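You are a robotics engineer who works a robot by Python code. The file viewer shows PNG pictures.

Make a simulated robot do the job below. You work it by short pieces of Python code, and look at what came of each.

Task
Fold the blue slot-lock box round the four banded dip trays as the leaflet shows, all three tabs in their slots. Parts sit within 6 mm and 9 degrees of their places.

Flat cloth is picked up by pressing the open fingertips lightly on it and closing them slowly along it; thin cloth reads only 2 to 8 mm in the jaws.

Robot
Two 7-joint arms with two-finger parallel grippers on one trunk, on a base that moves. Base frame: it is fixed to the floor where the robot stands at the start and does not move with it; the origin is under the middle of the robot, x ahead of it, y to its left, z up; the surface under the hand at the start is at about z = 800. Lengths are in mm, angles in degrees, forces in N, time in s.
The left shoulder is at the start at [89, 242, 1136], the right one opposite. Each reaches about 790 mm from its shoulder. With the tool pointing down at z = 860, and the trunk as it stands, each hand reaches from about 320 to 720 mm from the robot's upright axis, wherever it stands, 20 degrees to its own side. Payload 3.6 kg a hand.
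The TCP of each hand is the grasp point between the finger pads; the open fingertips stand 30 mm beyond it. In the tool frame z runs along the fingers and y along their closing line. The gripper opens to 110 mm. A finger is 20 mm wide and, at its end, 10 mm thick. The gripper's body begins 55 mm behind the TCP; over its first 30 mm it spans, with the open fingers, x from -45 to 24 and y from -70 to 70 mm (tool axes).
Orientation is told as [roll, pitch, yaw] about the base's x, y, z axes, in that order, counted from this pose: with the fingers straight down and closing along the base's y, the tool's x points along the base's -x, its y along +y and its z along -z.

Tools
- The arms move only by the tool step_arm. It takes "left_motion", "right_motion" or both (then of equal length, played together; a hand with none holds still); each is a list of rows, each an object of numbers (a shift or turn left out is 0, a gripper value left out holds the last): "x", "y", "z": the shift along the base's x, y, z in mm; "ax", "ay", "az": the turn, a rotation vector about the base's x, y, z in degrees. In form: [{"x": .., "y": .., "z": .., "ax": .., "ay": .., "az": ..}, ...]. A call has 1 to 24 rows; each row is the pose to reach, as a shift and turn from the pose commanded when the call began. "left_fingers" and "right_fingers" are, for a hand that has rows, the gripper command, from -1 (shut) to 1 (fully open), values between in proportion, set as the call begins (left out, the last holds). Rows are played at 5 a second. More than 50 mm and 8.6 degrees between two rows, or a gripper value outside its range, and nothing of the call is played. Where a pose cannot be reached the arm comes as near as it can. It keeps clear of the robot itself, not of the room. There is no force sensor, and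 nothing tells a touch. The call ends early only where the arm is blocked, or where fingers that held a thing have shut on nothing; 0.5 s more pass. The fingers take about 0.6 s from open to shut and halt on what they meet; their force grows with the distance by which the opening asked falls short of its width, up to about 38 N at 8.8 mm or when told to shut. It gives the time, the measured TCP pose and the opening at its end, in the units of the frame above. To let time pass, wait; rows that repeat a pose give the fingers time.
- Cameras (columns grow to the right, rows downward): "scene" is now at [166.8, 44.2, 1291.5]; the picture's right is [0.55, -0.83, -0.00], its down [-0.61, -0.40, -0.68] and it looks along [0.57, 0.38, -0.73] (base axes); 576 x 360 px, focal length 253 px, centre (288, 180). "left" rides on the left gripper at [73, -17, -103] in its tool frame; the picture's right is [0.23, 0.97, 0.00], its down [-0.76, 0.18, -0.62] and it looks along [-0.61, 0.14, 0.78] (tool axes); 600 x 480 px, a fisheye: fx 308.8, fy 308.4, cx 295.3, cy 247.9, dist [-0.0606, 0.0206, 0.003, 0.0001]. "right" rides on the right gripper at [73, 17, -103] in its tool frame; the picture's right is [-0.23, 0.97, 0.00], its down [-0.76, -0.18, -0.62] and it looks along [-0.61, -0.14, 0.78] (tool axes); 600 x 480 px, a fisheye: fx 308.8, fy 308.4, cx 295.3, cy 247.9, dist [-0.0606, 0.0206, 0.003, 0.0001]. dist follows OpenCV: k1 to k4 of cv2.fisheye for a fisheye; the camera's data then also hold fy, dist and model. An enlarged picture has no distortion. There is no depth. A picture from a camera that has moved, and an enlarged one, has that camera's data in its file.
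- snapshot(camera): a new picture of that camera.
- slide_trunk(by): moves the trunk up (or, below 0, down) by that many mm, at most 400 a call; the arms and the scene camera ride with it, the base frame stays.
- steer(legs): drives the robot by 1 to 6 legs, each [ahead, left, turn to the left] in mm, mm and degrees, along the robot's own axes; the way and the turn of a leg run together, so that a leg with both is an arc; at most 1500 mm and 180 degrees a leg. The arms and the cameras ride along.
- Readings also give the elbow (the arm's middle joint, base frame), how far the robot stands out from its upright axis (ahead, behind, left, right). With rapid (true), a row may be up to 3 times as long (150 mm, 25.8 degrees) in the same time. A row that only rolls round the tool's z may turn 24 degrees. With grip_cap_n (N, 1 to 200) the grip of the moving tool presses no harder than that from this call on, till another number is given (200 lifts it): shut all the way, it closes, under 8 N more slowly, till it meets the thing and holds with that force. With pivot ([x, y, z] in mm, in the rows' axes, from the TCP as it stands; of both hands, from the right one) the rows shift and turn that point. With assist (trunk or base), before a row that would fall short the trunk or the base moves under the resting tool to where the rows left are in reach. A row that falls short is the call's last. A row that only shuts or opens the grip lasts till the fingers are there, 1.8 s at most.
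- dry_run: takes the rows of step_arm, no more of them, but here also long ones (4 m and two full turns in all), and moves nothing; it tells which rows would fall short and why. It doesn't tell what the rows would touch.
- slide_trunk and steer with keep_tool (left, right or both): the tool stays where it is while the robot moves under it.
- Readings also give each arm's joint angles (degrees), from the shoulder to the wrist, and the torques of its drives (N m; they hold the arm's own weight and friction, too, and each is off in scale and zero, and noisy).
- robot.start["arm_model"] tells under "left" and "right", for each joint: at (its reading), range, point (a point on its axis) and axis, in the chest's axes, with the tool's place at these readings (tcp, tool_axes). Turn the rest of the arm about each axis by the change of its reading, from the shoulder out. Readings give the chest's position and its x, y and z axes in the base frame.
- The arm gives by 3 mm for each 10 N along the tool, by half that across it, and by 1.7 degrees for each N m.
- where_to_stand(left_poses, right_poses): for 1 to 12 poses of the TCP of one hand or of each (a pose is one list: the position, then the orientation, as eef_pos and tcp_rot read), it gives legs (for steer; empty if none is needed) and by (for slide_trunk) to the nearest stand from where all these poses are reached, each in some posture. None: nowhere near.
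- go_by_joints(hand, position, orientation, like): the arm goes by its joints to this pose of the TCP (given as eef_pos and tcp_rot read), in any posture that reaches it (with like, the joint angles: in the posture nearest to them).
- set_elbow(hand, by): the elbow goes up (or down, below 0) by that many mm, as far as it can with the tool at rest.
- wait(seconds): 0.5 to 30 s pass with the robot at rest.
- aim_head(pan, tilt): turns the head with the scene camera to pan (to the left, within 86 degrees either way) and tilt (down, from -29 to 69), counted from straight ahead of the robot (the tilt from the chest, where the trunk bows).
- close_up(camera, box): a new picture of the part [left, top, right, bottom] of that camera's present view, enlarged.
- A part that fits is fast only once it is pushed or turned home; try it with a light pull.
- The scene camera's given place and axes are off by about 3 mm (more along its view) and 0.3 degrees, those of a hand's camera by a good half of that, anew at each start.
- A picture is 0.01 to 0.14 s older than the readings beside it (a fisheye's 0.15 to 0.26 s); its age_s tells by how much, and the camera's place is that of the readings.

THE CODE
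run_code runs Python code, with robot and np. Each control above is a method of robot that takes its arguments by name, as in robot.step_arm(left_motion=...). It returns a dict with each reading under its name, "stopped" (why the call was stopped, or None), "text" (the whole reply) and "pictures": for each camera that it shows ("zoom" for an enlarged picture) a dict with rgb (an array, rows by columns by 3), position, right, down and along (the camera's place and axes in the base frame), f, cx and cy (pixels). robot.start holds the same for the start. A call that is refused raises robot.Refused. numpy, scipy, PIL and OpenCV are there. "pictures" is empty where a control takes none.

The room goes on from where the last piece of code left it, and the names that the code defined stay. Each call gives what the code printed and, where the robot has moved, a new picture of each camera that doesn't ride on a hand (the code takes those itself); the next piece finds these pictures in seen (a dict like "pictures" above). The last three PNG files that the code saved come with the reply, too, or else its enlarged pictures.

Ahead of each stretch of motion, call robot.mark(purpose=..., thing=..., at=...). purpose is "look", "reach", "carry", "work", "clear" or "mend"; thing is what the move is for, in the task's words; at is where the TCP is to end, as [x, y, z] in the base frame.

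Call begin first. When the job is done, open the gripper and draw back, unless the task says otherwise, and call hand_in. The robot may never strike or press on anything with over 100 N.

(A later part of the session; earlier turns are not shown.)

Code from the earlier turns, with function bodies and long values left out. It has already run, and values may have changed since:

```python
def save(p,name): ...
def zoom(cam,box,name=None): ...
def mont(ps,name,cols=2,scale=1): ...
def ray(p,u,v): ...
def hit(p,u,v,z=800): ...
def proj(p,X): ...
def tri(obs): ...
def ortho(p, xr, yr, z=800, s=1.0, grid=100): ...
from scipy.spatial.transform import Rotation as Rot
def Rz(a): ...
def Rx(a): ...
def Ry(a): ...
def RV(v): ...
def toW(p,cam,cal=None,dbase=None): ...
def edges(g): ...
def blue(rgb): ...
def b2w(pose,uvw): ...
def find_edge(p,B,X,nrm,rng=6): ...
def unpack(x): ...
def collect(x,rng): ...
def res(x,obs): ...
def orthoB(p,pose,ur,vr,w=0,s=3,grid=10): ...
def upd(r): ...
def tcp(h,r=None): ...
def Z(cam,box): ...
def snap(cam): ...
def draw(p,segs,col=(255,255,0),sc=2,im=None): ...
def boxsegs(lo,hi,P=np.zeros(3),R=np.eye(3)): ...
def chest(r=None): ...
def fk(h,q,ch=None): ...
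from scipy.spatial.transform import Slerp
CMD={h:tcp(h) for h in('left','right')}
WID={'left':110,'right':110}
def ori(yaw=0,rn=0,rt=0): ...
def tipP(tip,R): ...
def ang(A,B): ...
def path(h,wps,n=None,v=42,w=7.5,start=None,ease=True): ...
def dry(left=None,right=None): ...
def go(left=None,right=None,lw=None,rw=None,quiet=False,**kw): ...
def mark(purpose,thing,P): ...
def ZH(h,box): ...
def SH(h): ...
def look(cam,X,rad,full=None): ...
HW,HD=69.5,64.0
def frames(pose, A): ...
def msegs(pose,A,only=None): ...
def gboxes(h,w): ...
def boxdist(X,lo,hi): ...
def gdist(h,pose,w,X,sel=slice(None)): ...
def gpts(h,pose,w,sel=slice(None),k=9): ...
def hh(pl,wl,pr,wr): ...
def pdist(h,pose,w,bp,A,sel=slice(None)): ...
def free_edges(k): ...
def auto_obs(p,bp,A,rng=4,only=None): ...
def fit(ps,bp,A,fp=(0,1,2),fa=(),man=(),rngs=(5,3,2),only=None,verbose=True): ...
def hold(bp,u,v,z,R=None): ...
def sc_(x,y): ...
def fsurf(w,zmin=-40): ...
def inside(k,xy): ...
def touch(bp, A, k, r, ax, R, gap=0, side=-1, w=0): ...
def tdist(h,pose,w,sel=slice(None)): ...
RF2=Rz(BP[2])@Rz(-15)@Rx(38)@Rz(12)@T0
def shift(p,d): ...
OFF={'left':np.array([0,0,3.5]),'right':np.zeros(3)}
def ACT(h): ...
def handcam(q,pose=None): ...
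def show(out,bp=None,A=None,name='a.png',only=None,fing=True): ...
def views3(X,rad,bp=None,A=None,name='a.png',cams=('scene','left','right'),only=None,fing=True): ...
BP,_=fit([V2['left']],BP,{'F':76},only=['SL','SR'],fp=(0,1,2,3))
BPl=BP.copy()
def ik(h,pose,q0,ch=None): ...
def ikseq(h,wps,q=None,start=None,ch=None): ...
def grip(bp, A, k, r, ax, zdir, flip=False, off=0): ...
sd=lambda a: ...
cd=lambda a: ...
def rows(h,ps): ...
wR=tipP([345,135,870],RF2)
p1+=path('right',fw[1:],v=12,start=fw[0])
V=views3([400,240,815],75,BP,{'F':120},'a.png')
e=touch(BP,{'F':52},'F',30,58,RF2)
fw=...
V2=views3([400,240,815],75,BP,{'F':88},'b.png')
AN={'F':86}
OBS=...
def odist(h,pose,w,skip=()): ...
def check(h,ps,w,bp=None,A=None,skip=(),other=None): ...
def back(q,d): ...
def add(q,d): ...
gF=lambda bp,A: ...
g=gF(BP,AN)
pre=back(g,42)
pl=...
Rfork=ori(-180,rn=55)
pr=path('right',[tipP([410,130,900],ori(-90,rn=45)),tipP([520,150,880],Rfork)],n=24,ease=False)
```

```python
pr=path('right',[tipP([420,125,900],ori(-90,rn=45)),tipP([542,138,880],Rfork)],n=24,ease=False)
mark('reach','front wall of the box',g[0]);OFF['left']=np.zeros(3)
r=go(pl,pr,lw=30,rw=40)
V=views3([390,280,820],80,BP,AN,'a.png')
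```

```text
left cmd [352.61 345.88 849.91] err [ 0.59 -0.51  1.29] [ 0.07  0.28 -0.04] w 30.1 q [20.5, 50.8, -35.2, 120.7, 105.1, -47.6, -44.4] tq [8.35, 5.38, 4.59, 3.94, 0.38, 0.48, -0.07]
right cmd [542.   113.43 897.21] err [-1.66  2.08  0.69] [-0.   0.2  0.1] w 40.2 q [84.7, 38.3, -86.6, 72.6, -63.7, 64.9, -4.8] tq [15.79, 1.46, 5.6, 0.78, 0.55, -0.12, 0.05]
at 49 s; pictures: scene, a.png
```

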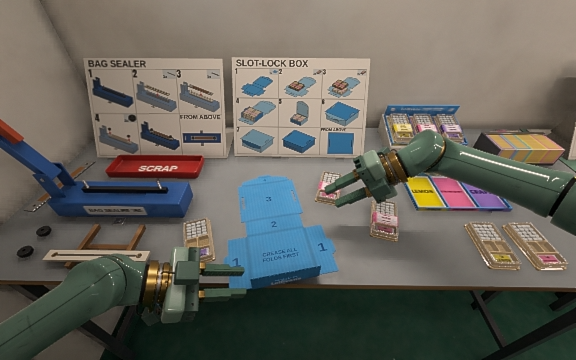

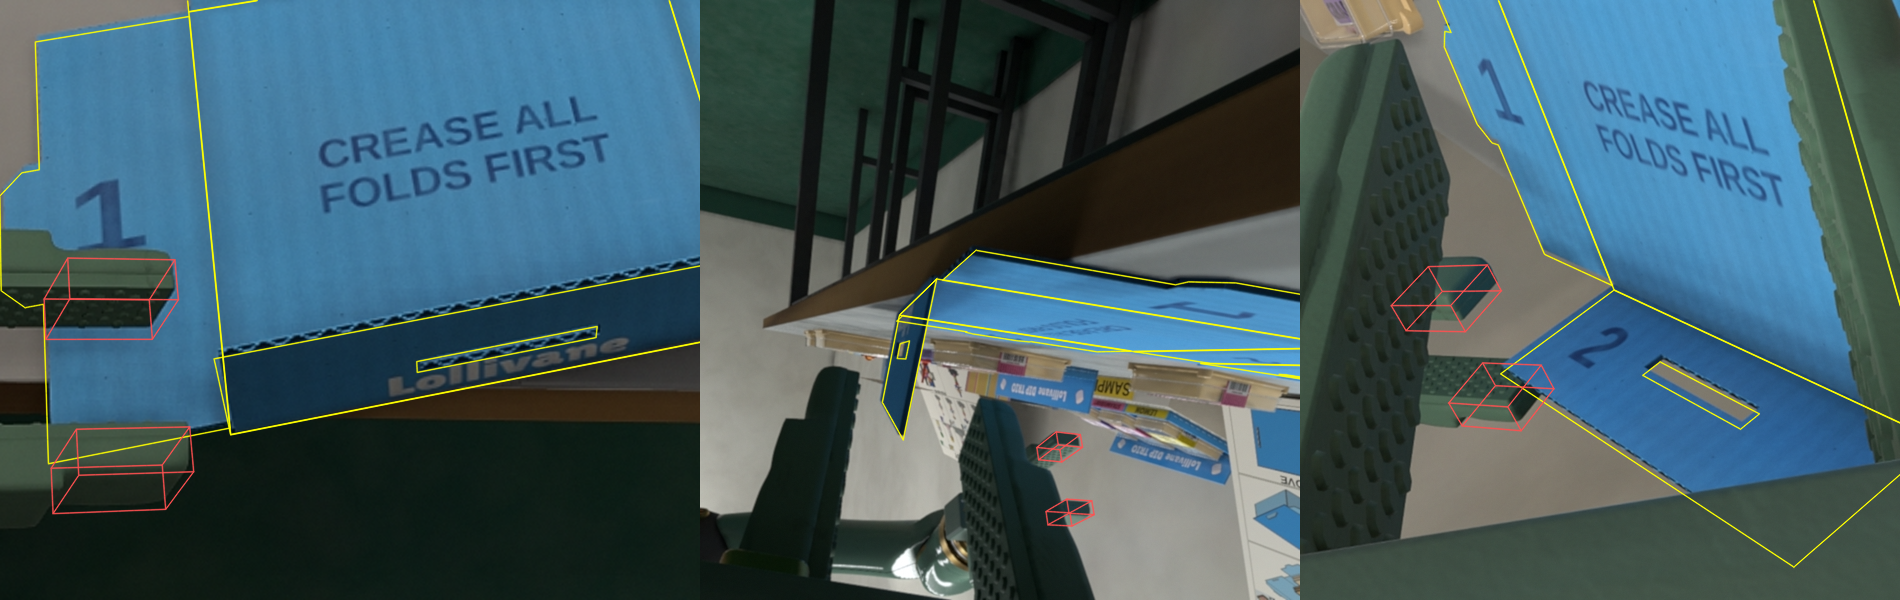

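```python
go(path('left',[g],v=14));go([g],lw=0)
BPW=np.array([408,260,0,800.75])
lift=gF(BPW+[0,0,0,55],{'F':76})
mark('carry','blue slot-lock box blank',lift[0])
go(path('left',[gF((BP+BPW)/2+[0,0,0,14],{'F':84}),lift],v=14))
V=views3([500,240,820],150,np.r_[BPW+[0,0,0,44],-10,0],{'F':66},'a.png')
```

```text
left cmd [361.85 308.62 832.87] err [-0.23  0.94  1.53] [0.07 0.23 0.15] w 30.1 q [23.6, 43.6, -39.9, 117.3, 97.1, -47.7, -40.4] tq [8.04, 3.78, 4.23, 4.68, 0.21, 0.61, 0.01]
left cmd [361.85 308.62 832.87] err [-0.45  0.95  1.53] [0.17 0.24 0.15] w 1.2 q [23.5, 43.7, -39.9, 117.4, 97.0, -47.7, -40.3] tq [8.91, 3.32, 4.32, 4.12, 0.34, 0.53, -0.07]
left cmd [336.21 329.41 887.  ] err [-1.02  0.15  0.2 ] [ 0.   -0.05 -0.1 ] w 1.2 q [25.6, 50.9, -36.1, 124.3, 111.5, -55.0, -52.9] tq [8.65, 4.21, 4.7, 3.74, 0.38, 0.53, -0.08]
at 53 s; pictures: scene, a.png
```

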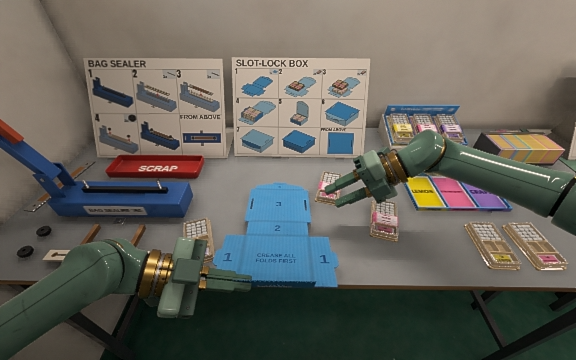

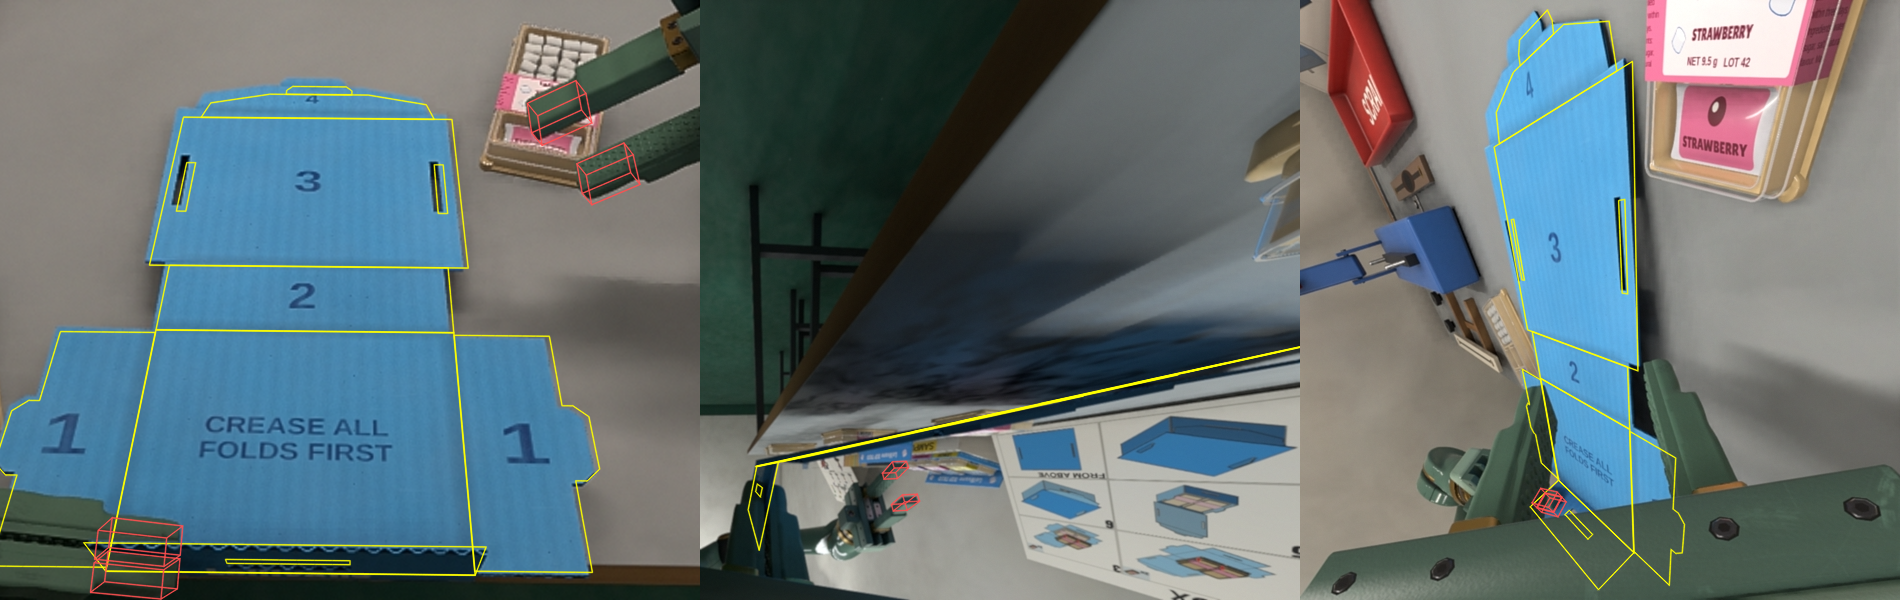

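```python
BL,AL=fit([V['scene'],V['right']],np.r_[BPW+[0,1,0,45],-9,0],{'F':67},fp=(0,1,2,3,4,5),fa=['K','Lid','Fl'],only=['SL','SR','K','Lid','Fl','T'],rngs=(7,4,2))
o,M=frames(BL,AL)['Lid'];print(o+M@[22,-79.5,0])
def fork(bp,A,r,tilt,diag,w,depth=12,gap=0):
    # lid's right edge lies on the lower pad, depth mm from its tip
    o,M=frames(bp,A)['Lid'];z=M@Rz(diag)@[0,cd(tilt),-sd(tilt)];y=-M@Rz(diag)@[0,sd(tilt),cd(tilt)]
    Rr=np.stack([np.cross(y,z),y,z],1);E=o+M@[r,-79.5,-.75]
    return tipP(E+depth*z-(w/2-gap)*y,Rr)
f0=fork(BL,AL,22,30,0,40,16,2);print(f0[1])
pr=path('right',[add(f0,[0,-30,4]),f0],v=16);check('right',pr,40,BL,AL)
```

```text
fit [408.79 260.84   0.59 842.35  -9.26   1.72] {'F': 67, 'K': -0.8, 'Lid': 2.1, 'Fl': -0.8} n {'SL': 15, 'K': 9, 'Lid': 51, 'Fl': 16, 'T': 4, 'SR': 16} rms 0.25
[538.87 182.72 818.72]
[[ 0.99 -0.12 -0.07]
 [ 0.01 -0.48  0.88]
 [-0.14 -0.87 -0.47]]
0 [542. 141. 871.] tab 45.6 ('B', 44) [('Lid', 62.4), ('SR', 66.4), ('K', 71.5)]
1 [541. 147. 855.] tab 29.6 ('B', 28) [('Lid', 49.2), ('K', 59.4), ('SR', 60.4)]
2 [541. 156. 843.] tab 16.7 ('B', 16) [('Lid', 37.3), ('K', 48.4), ('SR', 57.8)]
3 [540. 165. 834.] tab 7.4 ('B', 13) [('Lid', 26.7), ('K', 37.6), ('SR', 57.6)]
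4 [540. 176. 830.] tab 2.5 ('B', 12) [('Lid', 16.8), ('K', 28.7), ('SR', 57.4)]
5 [540. 188. 827.] tab -0.1 ('B', 16) [('Lid', 8.8), ('K', 19.5), ('SR', 57.5)]
6 [540. 200. 826.] tab -1.2 ('A', 13) [('Lid', 4.4), ('K', 14.9), ('SR', 48.5)]
7 [540. 205. 826.] tab -1.4 ('A', 9) [('Lid', 1.9), ('K', 13.5), ('SR', 44.3)]
at 53 s; pictures: none, as the robot has not moved
```

```python
BL2=BL+[0,0,0,12.2,-2.6,0];print(frames(BL2,AL)['Lid'][0])
f0=fork(BL2,AL,25,41,0,40,15,1)
pr=path('right',[add(f0,[0,-26,5]),f0],v=16);check('right',pr,40,BL2,AL)
pl=path('left',[add(CMD['left'],[0,0,15])],n=3)
def bpF(h,pitch):  # blank pose with the front hinge h above the table
    return np.array([BPW[0]-HD+HD*cd(pitch),BPW[1]+.7,.5,800.75+h+HD*sd(pitch),pitch,0])
seq=[(bpF(40,-8),{'K':6,'Lid':6},40,36,0,17),(bpF(12,-3),{'K':14,'Lid':10},55,26,3,19),(bpF(0,0),{'K':24,'Lid':16},70,14,12,20),(bpF(0,0),{'K':34,'Lid':26},88,4,27,22),(bpF(0,0),{'K':44,'Lid':38},108,0,40,26)]
fs=[fork(b,a,r_,t,d,40,dp) for b,a,r_,t,d,dp in seq]
check('right',fs,40,[s[0] for s in seq],[s[1] for s in seq]);print(dry(right=[f0]+fs))
```

```text
[515.71 261.97 831.44]
0 [542. 142. 872.] tab 47.5 ('A', 46) [('Lid', 59.4), ('SR', 65.5), ('K', 68.9)]
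1 [542. 150. 859.] tab 34.5 ('B', 39) [('Lid', 47.4), ('K', 57.7), ('SR', 61.4)]
2 [542. 159. 848.] tab 23.7 ('B', 34) [('Lid', 36.2), ('K', 44.9), ('SR', 60.0)]
3 [542. 169. 840.] tab 15.4 ('B', 34) [('Lid', 25.9), ('K', 34.3), ('SR', 60.2)]
4 [541. 179. 834.] tab 9.7 ('A', 35) [('Lid', 16.5), ('K', 27.8), ('SR', 60.2)]
5 [541. 191. 831.] tab 6.3 ('A', 27) [('Lid', 9.0), ('K', 21.6), ('SR', 60.3)]
6 [541. 201. 829.] tab 4.6 ('A', 23) [('Lid', 3.7), ('K', 17.8), ('SR', 53.0)]
7 [541. 206. 829.] tab 4.2 ('A', 22) [('Lid', 0.8), ('K', 16.3), ('SR', 49.6)]
0 [556. 208. 830.] tab 4.7 ('A', 11) [('Lid', -0.1), ('K', 29.9), ('SR', 55.0)]
1 [564. 208. 842.] tab 13.7 ('A', 10) [('Lid', -0.3), ('K', 44.1), ('Fl', 66.8)]
2 [555. 206. 872.] tab 28.8 ('A', 20) [('Lid', -0.5), ('Fl', 51.7), ('K', 55.7)]
3 [534. 203. 902.] tab 76.2 ('A', 51) [('Lid', -0.4), ('Fl', 32.7), ('K', 68.4)]
4 [499. 202. 925.] tab 113.6 ('A', 115) [('Lid', -0.0), ('Fl', 13.9), ('T', 65.6)]
every row is in reach
at 53 s; pictures: scene
```

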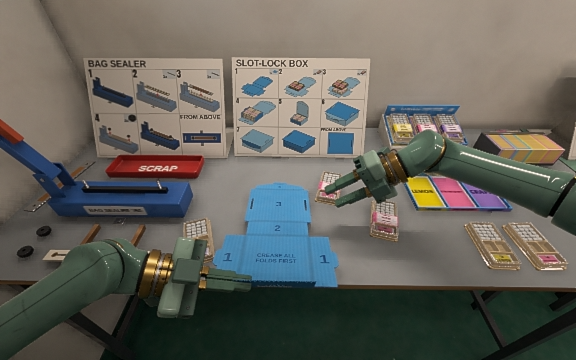

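```python
mark('reach','lid of the box',f0[0])
go(pl,pr[:5])
V=views3([541,190,825],60,BL2,AL,'a.png')
b_,a_=fit([look('scene',[500,240,820],150),look('right',[570,200,820],70)],BL2,AL,fp=(0,1,2,3,4,5),fa=['K','Lid','Fl'],only=['SL','SR','K','Lid','Fl','T'],rngs=(6,4,2))
o,M=frames(b_,a_)['Lid'];print(o+M@[25,-79.5,0]);o,M=frames(BL2,AL)['Lid'];print(o+M@[25,-79.5,0])
```

```text
left cmd [336.21 329.41 902.  ] err [-1.47  0.99 -0.9 ] [ 0.   -0.05 -0.1 ] w 1.2 q [26.4, 51.3, -34.7, 126.0, 111.7, -56.3, -49.7] tq [8.35, 4.51, 5.03, 3.43, 0.37, 0.61, -0.07]
right cmd [544.91 155.85 853.06] err [-3.02  0.33  0.84] [-0.22  0.21 -0.01] w 40.2 q [85.2, 26.4, -92.8, 59.1, -62.9, 70.9, -2.9] tq [16.33, 0.61, 5.36, 0.71, 0.61, 0.02, 0.02]
fit [408.77 261.6    0.64 853.55 -11.68   1.59] {'F': 67, 'K': -1.3, 'Lid': 2.2, 'Fl': 1.9} n {'SL': 16, 'K': 12, 'Lid': 42, 'Fl': 11, 'T': 2, 'SR': 16} rms 0.41
[540.68 183.62 823.57]
[540.62 182.74 824.53]
at 54 s; pictures: scene, a.png
```

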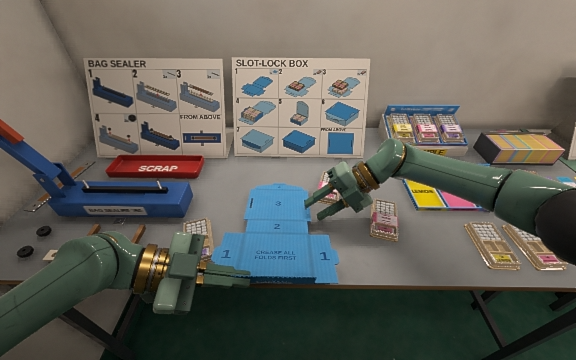

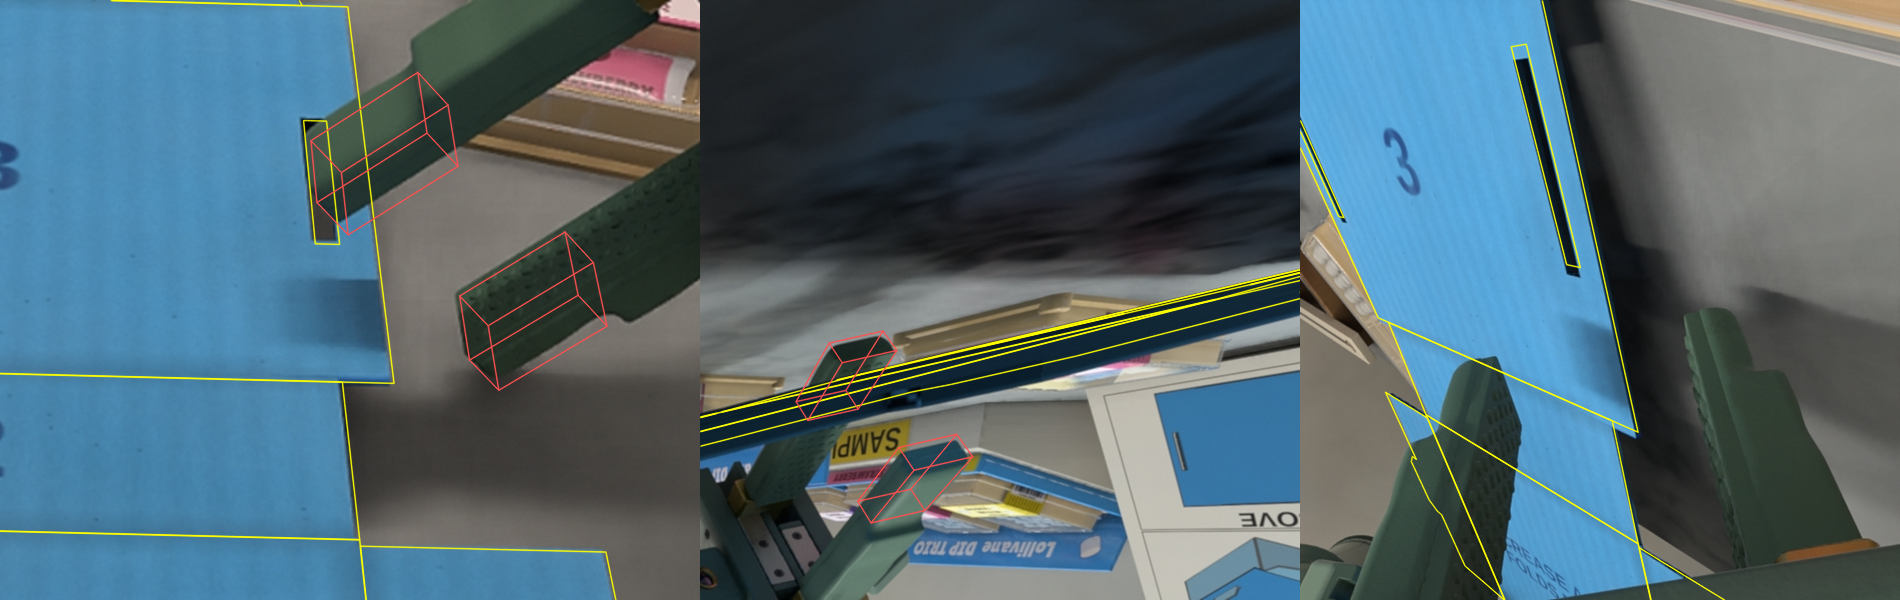

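```python
seq=[(bpF(50,-9),{'K':7,'Lid':7},36,38,0,17),(bpF(16,-4),{'K':18,'Lid':12},52,30,3,19),(bpF(0,0),{'K':27,'Lid':18},68,17,12,20),(bpF(0,0),{'K':35,'Lid':27},88,5,27,22),(bpF(0,0),{'K':44,'Lid':38},108,0,40,26)]
fs=[fork(b,a,r_,t,d,40,dp) for b,a,r_,t,d,dp in seq]
pr1=path('right',[f0],n=3,ease=False);pr2=path('right',fs,start=f0,v=13,w=6.5);print(len(pr2))
gW=gF(BPW,{'F':86})
pl=[CMD['left']]*3+path('left',[gW],n=6)
check('right',pr2[:7],40)
mark('work','lid of the box',fs[-1][0]);go(pl,pr1+pr2)
AN={'F':86,'K':44,'Lid':38};BP=np.array([408,260.7,.5,800.75])
V=views3([490,240,880],110,BP,AN,'a.png')
```

```text
20
0 [544. 207. 831.] tab 6.2 ('A', 21)
1 [548. 208. 834.] tab 9.9 ('A', 21)
2 [551. 208. 836.] tab 12.1 ('A', 23)
3 [554. 209. 839.] tab 13.6 ('A', 23)
4 [556. 209. 841.] tab 15.0 ('A', 23)
5 [557. 209. 844.] tab 16.7 ('A', 24)
6 [558. 209. 847.] tab 19.5 ('A', 24)
left cmd [341.75 329.41 832.87] err [-0.8  -0.06 -0.17] [-0.    0.06 -0.14] w 1.2 q [25.2, 46.4, -39.1, 113.6, 117.1, -59.9, -54.2] tq [9.49, 3.95, 4.48, 4.22, 0.41, 0.41, 0.03]
right cmd [501.7  178.95 944.46] err [-1.3   2.57  1.14] [-0.15 -0.06 -0.18] w 40.2 q [86.8, 34.5, -80.7, 83.8, -78.9, 69.1, -68.9] tq [15.34, -0.34, 5.99, 0.59, 0.65, -0.12, -0.12]
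at 59 s; pictures: scene, a.png
```

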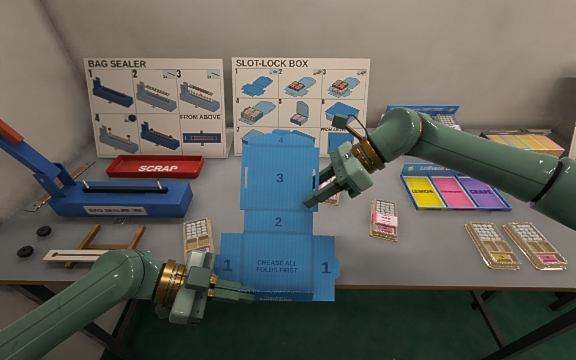

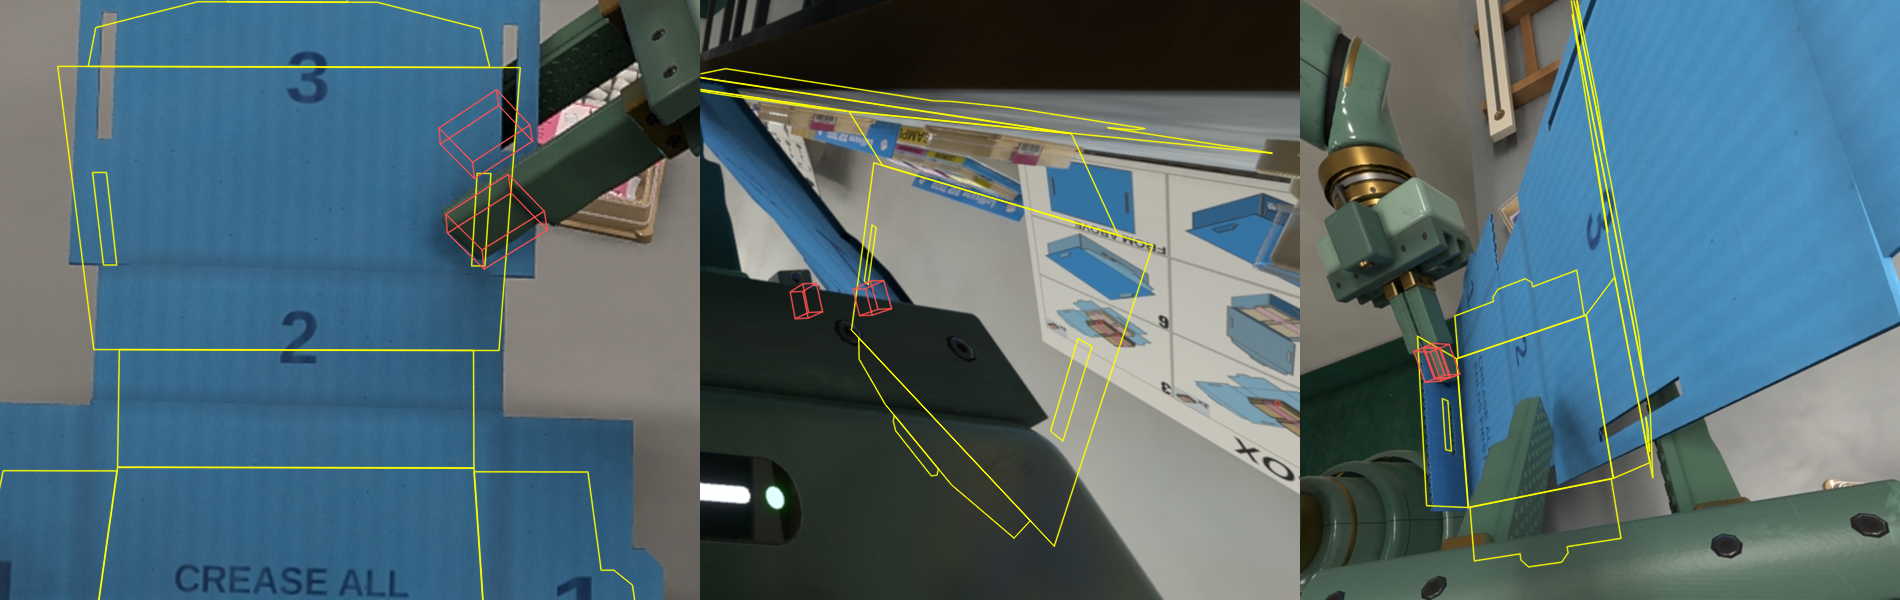

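```python
V={'s':look('scene',[480,255,905],135),'r':look('right',[520,230,930],90)}
b0=bpF(0,38)
show(V,b0,{'F':124},'a.png')
```

```text
at 59 s; pictures: a.png
```

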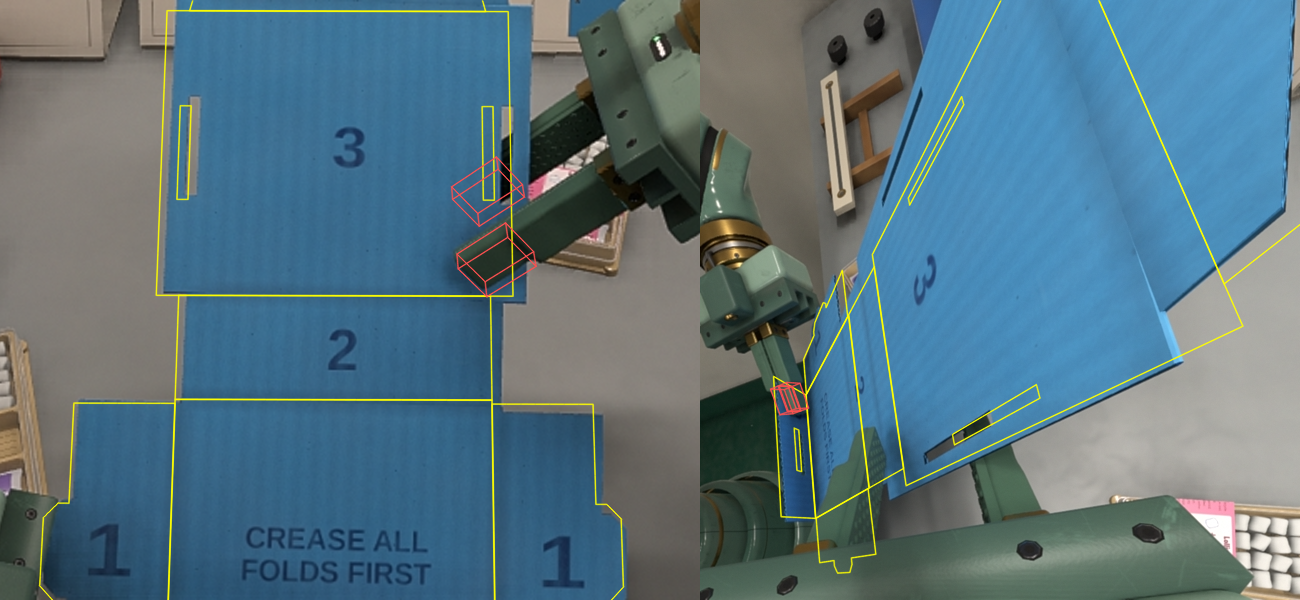

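```python
s_,r_=V['s'],V['r']
man=[(s_,'Lid',(132,-79.5),sc_(532,7)),(s_,'Lid',(132,79.5),sc_(175,6)),(s_,'Lid',(0,79.5),sc_(165,292)),(s_,'Lid',(0,-79.5),sc_(527,303)),(s_,'SR',(44.3,62.3),sc_(603,416)),(s_,'SL',(44.3,-62.3),sc_(79,401)),
(r_,'Lid',(132,-79.5),(481,362)),(r_,'Lid',(0,-79.5),(189,497))]
b_,a_=fit([],b0,{'F':124},fp=range(6),fa=['K','Lid'],man=man,rngs=(2,))
b_,a_=fit([s_,r_,look('scene',[400,255,840],100)],b_,a_,fp=range(6),fa=['K','Lid','Fl'],only=['SL','SR','K','Lid','Fl','T'],rngs=(4,3,2))
show({**V,'l':look('left',[360,260,820],70)},b_,a_,'a.png');print(frames(b_,a_)['F'])
```

```text
fit [378.85 258.49  -1.03 901.04 -17.55   0.36] {'F': 124, 'K': 59.3, 'Lid': 3.2} n {'SL': 4, 'Lid': 24, 'SR': 4} rms 1.07
fit [381.09 255.93   1.43 900.77 -19.6    2.67] {'F': 124, 'K': 64.1, 'Lid': 0.3, 'Fl': 6.0} n {'SL': 10, 'K': 14, 'Lid': 41, 'Fl': 1, 'SR': 6} rms 0.30
(array([320.82, 254.42, 922.24]), array([[ 0.81,  0.01,  0.59],
       [-0.02, -1.  ,  0.04],
       [ 0.59, -0.04, -0.8 ]]))
at 59 s; pictures: a.png
```

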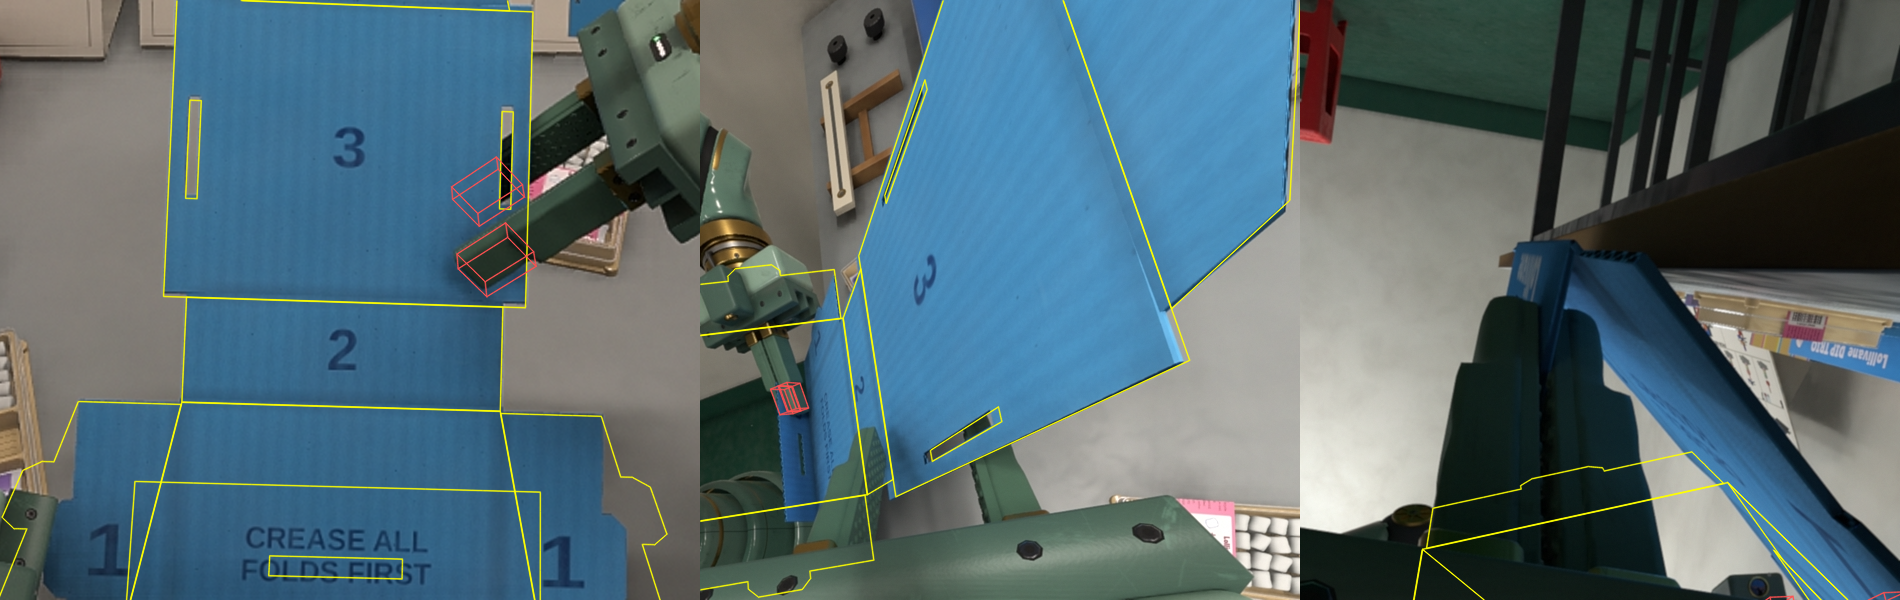

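```python
s2=look('scene',[395,250,840],90)
b_,a_=fit([],b0,{'F':124},fp=range(6),man=man,rngs=(2,))
b_,a_=fit([s_,r_,s2],b_,a_,fp=range(6),only=['SL','SR','K','Lid'],rngs=(8,5))
b_,a_=fit([s_,r_,s2],b_,a_,fp=range(6),fa=['K','Lid'],only=['SL','SR','K','Lid'],rngs=(4,3,2))
a_['F']=86+b_[4]
show({'s':s2,'r':r_,'l':look('left',[360,260,820],70)},b_,a_,'a.png');print(frames(b_,a_)['F'],frames(b_,a_)['Lid'])
```

```text
fit [395.98 258.64  -1.58 835.44  44.93   1.  ] {'F': 124} n {'SL': 4, 'Lid': 24, 'SR': 4} rms 1.17
fit [393.34 258.46  -1.69 839.24  43.02   2.61] {'F': 124} n {'SL': 20, 'K': 11, 'Lid': 44, 'SR': 25} rms 0.71
fit [393.89 258.29  -1.58 838.59  42.37   2.9 ] {'F': 124, 'K': 0.4, 'Lid': 1.8} n {'SL': 21, 'K': 12, 'Lid': 41, 'SR': 22} rms 0.37
(array([346.63, 259.59, 795.45]), array([[-0.07,  0.01,  1.  ],
       [-0.04, -1.  ,  0.  ],
       [ 1.  , -0.04,  0.07]])) (array([474.46, 256.05, 912.55]), array([[ 0.71, -0.01, -0.7 ],
       [-0.02,  1.  , -0.03],
       [ 0.7 ,  0.04,  0.71]]))
at 59 s; pictures: a.png
```

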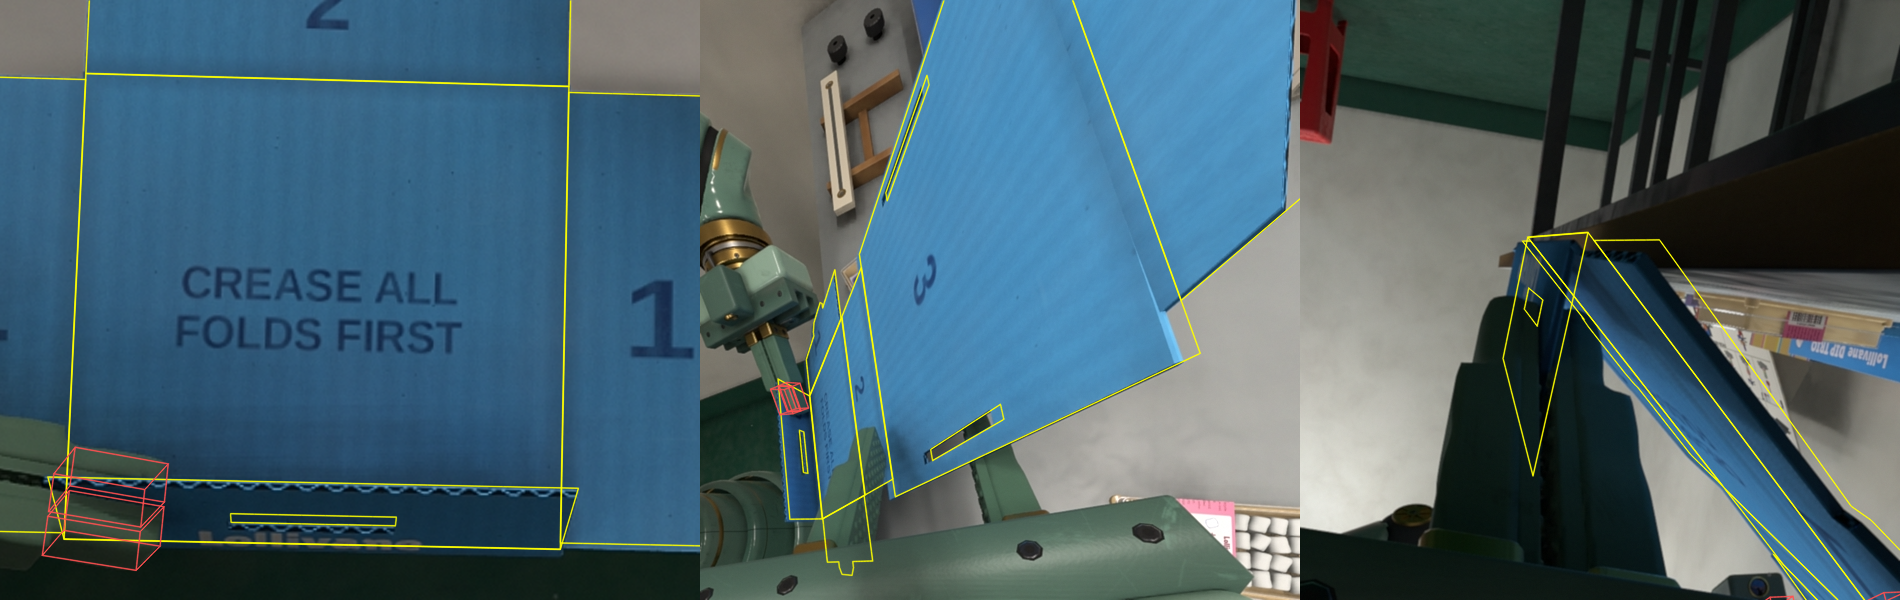

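```python
def pitched(b,dp):
    b=np.array(b);o=frames(b,{})['F'][0];b[4]+=dp;b[[0,1,3]]+=o-frames(b,{})['F'][0];return b
b1=pitched(b_,-2)
fa=[fork(pitched(b_,-1),a_,62,0,26,40,25),fork(b1,a_,106,0,25,40,28)]
pr=path('right',fa,v=13,w=7);check('right',pr,40,b_,a_)
gR=grip(b_,a_,'Lid',94,-54,(-sd(25),cd(25)),True);print(gR[0]-fa[-1][0],dry(right=pr+[gR]))
mark('reach','lid of the box',gR[0])
go(path('left',[gF(BPW,{'F':79})],n=4),pr)
V={'s':look('scene',[480,255,905],135),'r':look('right',[530,220,960],70)};show(V,b1,a_,'a.png')
```

```text
0 [498. 201. 927.] tab 113.1 ('A', 111) [('Lid', 0.5), ('K', 11.9), ('Fl', 37.1)]
1 [497. 200. 929.] tab 113.1 ('A', 106) [('Lid', 2.9), ('K', 16.6), ('Fl', 43.2)]
2 [497. 199. 933.] tab 114.3 ('A', 101) [('Lid', 4.4), ('K', 22.4), ('Fl', 48.1)]
3 [497. 198. 938.] tab 116.5 ('A', 98) [('Lid', 5.2), ('K', 29.0), ('Fl', 51.8)]
4 [497. 197. 943.] tab 113.7 ('A', 97) [('Lid', 5.4), ('K', 36.3), ('Fl', 54.6)]
5 [498. 197. 949.] tab 111.3 ('A', 96) [('Lid', 5.1), ('K', 38.0), ('Fl', 56.5)]
6 [500. 197. 955.] tab 109.7 ('A', 97) [('Lid', 4.5), ('K', 40.4), ('Fl', 57.4)]
7 [504. 197. 961.] tab 112.8 ('A', 99) [('Lid', 3.3), ('K', 45.9), ('Fl', 52.6)]
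8 [511. 198. 967.] tab 118.7 ('A', 101) [('Lid', 4.2), ('Fl', 43.8), ('K', 56.0)]
9 [522. 198. 975.] tab 125.7 ('A', 104) [('Lid', 6.3), ('Fl', 32.8), ('K', 68.8)]
10 [531. 199. 981.] tab 131.4 ('A', 107) [('Lid', 8.1), ('Fl', 24.2), ('T', 67.4)]
11 [535. 199. 984.] tab 134.1 ('A', 109) [('Lid', 9.0), ('Fl', 20.4), ('T', 63.0)]
[ 6.44  0.92 -6.94] every row is in reach
left cmd [337.86 329.41 832.36] err [-1.23  1.05 -0.26] [ 0.01 -0.08 -0.06] w 1.2 q [21.7, 46.6, -36.8, 115.9, 113.6, -57.0, -60.5] tq [8.76, 4.91, 4.53, 4.24, 0.46, 0.47, 0.0]
right cmd [544.52 171.7  991.32] err [-0.87 -1.06 -0.02] [0.07 0.4  0.15] w 40.2 q [85.8, 22.1, -76.0, 48.4, -60.7, 99.7, -72.6] tq [17.64, -0.74, 4.67, 1.29, 0.99, 0.39, 0.04]
at 62 s; pictures: scene, a.png
```

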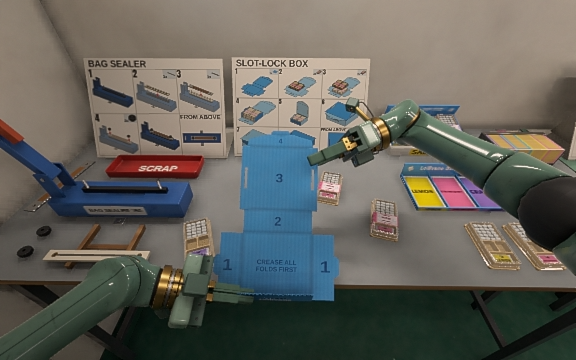

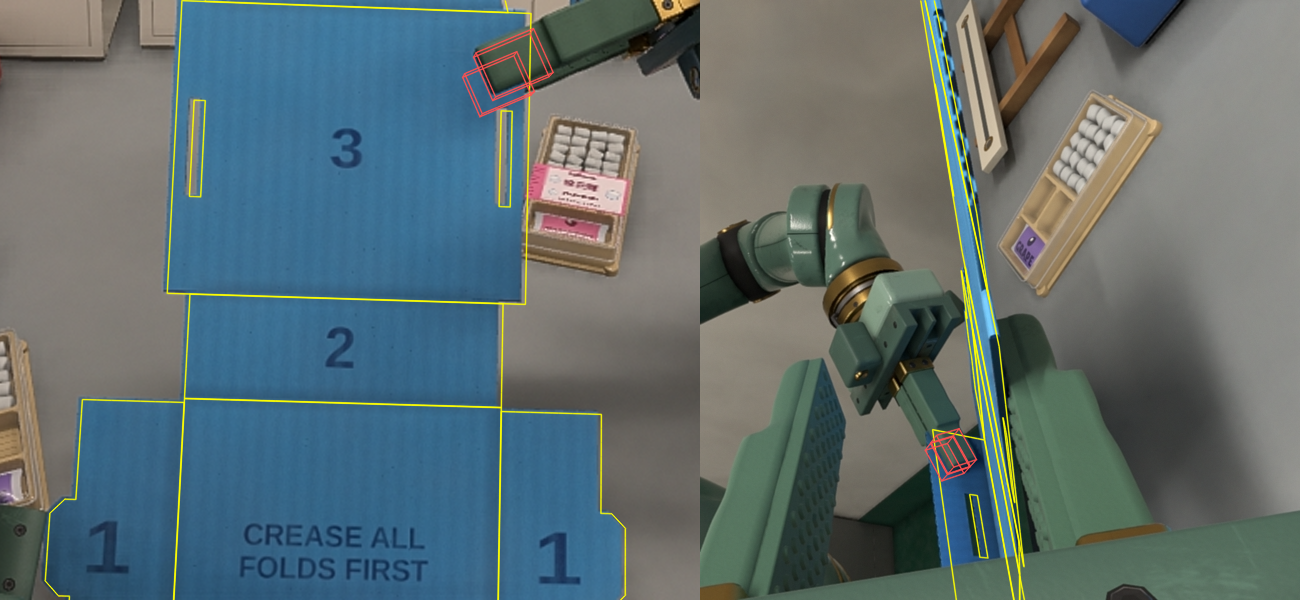

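```python
gL=lambda b,a:grip(b,a,'Lid',89,-43,(-sd(25),cd(25)),True)
gR=gL(b_,a_)
go(right=path('right',[gR],n=3));go(right=[gR],rw=0)
V={'s':look('scene',[480,255,915],140),'r':look('right',[530,220,960],70),'s2':look('scene',[395,250,840],90)}
bb,aa=fit(list(V.values()),b_,a_,fp=(0,1,2,4,5),only=['SL','SR','K','Lid'],rngs=(4,2))
show(V,b_,a_,'a.png')
oF=frames(b_,a_)['F'][0]
def bpos(pitch,f):
    # front hinge stays in the left hand; yaw and roll blend from the measured ones to the table's
    b=np.array([0,0,b_[2]*(1-f)+0*f,0,pitch,b_[5]*(1-f)]);o=frames(b,{})['F'][0];b[[0,1,3]]=oF*(1-f)+f*np.array([345,260,800.75])-o;return b
st=[(bpos(38,.1),{'K':0,'Lid':16}),(bpos(30,.3),{'K':1,'Lid':32}),(bpos(18,.55),{'K':3,'Lid':62}),(bpos(8,.8),{'K':4,'Lid':95}),(bpos(3,1),{'K':4,'Lid':125})]
ws=[gL(*s) for s in st];check('right',ws,0);print(dry(right=ws));ikseq('right',[(str(i),w) for i,w in enumerate(ws)])
```

```text
right cmd [547.33 183.72 981.29] err [ 0.04 -0.45 -0.19] [0.01 0.22 0.13] w 40.2 q [85.4, 19.8, -76.0, 46.3, -61.3, 98.5, -74.6] tq [17.63, -0.01, 4.58, 1.07, 0.94, 0.4, 0.06]
right cmd [547.33 183.72 981.29] err [-0.37 -0.56 -0.69] [ 0.02  0.35 -0.01] w 1.6 q [85.3, 20.0, -76.0, 46.6, -61.3, 98.2, -74.3] tq [17.55, 0.04, 4.41, 1.36, 0.94, 0.54, 0.01]
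fit [395.13 259.87  -1.52 838.59  42.22   2.21] {'F': np.float64(128.37432556418798), 'K': 0.4, 'Lid': 1.8} n {'SL': 16, 'K': 9, 'Lid': 26, 'SR': 22} rms 0.29
0 [535. 211. 973.] tab 131.7 ('A', 106)
1 [536. 211. 962.] tab 128.8 ('A', 103)
2 [520. 213. 942.] tab 127.6 ('A', 103)
3 [490. 215. 912.] tab 89.0 ('B', 100)
4 [458. 217. 879.] tab 36.7 ('B', 84)
every row is in reach
0 [ 84.  24. -74.  55. -62.  90. -76.] err 0.0 elbow [ 328. -110. 1059.] wrist [ 591.    9. 1041.]
1 [ 83.  26. -73.  61. -64.  83. -78.] err 0.0 elbow [ 321. -123. 1052.] wrist [ 578.    9. 1039.]
2 [ 77.  33. -70.  78. -69.  65. -81.] err 0.0 elbow [ 297. -160. 1033.] wrist [ 531.   11. 1030.]
3 [ 68.  40. -69.  96. -77.  44. -86.] err 0.0 elbow [ 262. -194. 1007.] wrist [462.  15. 999.]
4 [ 57.  45. -69. 107. -86.  24. -96.] err 0.0 elbow [ 223. -213.  978.] wrist [396.  18. 948.]
at 63 s; pictures: scene, a.png
```

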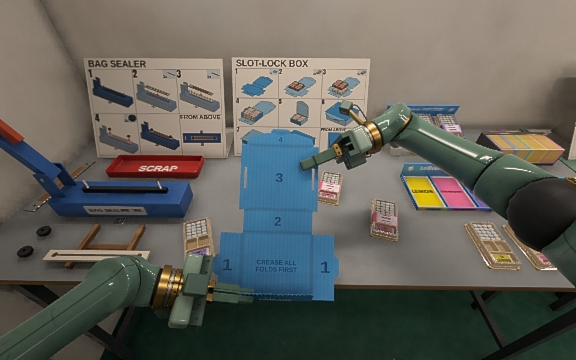

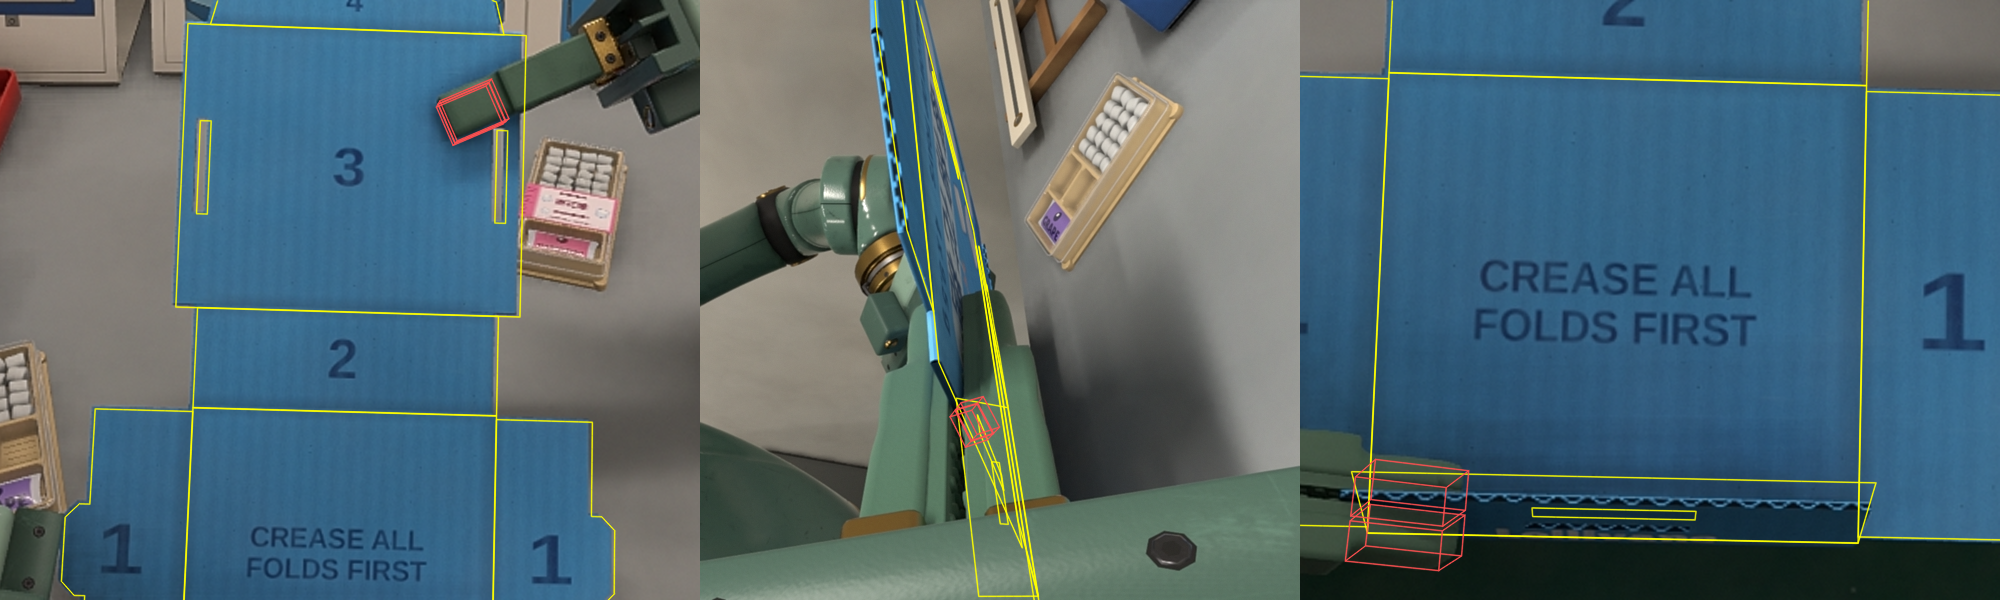

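```python
def bedge(pitch,rad,f):
    b=np.array([0,0,b_[2]*(1-f),0,pitch,b_[5]*(1-f)]);o=frames(b,{})['Lid'][0]
    b[[0,1,3]]=np.array([376.5+rad*cd(pitch)-.75*sd(pitch),256+3*f,800+rad*sd(pitch)+.75*cd(pitch)])-o;return b
q=add(back(CMD['left'],95),[-6,0,0])
mark('clear','front wall of the box',q[0]);go([CMD['left']]+path('left',[q],v=22),lw=9)
st=[(bedge(42,148,.5),{'Lid':18}),(bedge(33,146,.8),{'Lid':37}),(bedge(20,144,1),{'Lid':65}),(bedge(8,142,1),{'Lid':100}),(bedge(1,141,1),{'Lid':130})]
ws=[gL(*s) for s in st];check('right',ws,0)
mark('work','lid fold of the box',ws[-1][0]);go(right=path('right',ws[:1],v=10,w=5))
V={'s':look('scene',[450,255,880],150),'r':look('right',[480,220,900],130),'l':look('left',[430,260,860],130)};show(V,st[0][0],{'F':86,**st[0][1]},'a.png')
```

```text
left cmd [324.48 416.19 870.29] err [-0.68 -0.15 -0.89] [ 0.13 -0.04 -0.04] w 8.8 q [12.9, 61.7, -23.9, 119.3, 133.1, -60.4, -70.1] tq [6.92, 8.13, 5.29, 3.47, 0.57, 0.45, 0.02]
0 [531. 213. 976.] tab 140.8 ('A', 116)
1 [529. 215. 963.] tab 138.2 ('A', 113)
2 [519. 216. 939.] tab 128.7 ('A', 104)
3 [490. 216. 905.] tab 82.6 ('B', 96)
4 [459. 216. 870.] tab 28.7 ('B', 77)
right cmd [537.04 185.83 986.32] err [-0.94  0.72 -0.82] [ 0.05  0.24 -0.02] w 1.5 q [84.0, 26.6, -73.3, 62.4, -63.5, 84.0, -73.7] tq [17.06, -0.55, 4.9, 0.97, 0.64, 0.0, -0.24]
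at 67 s; pictures: scene, a.png
```

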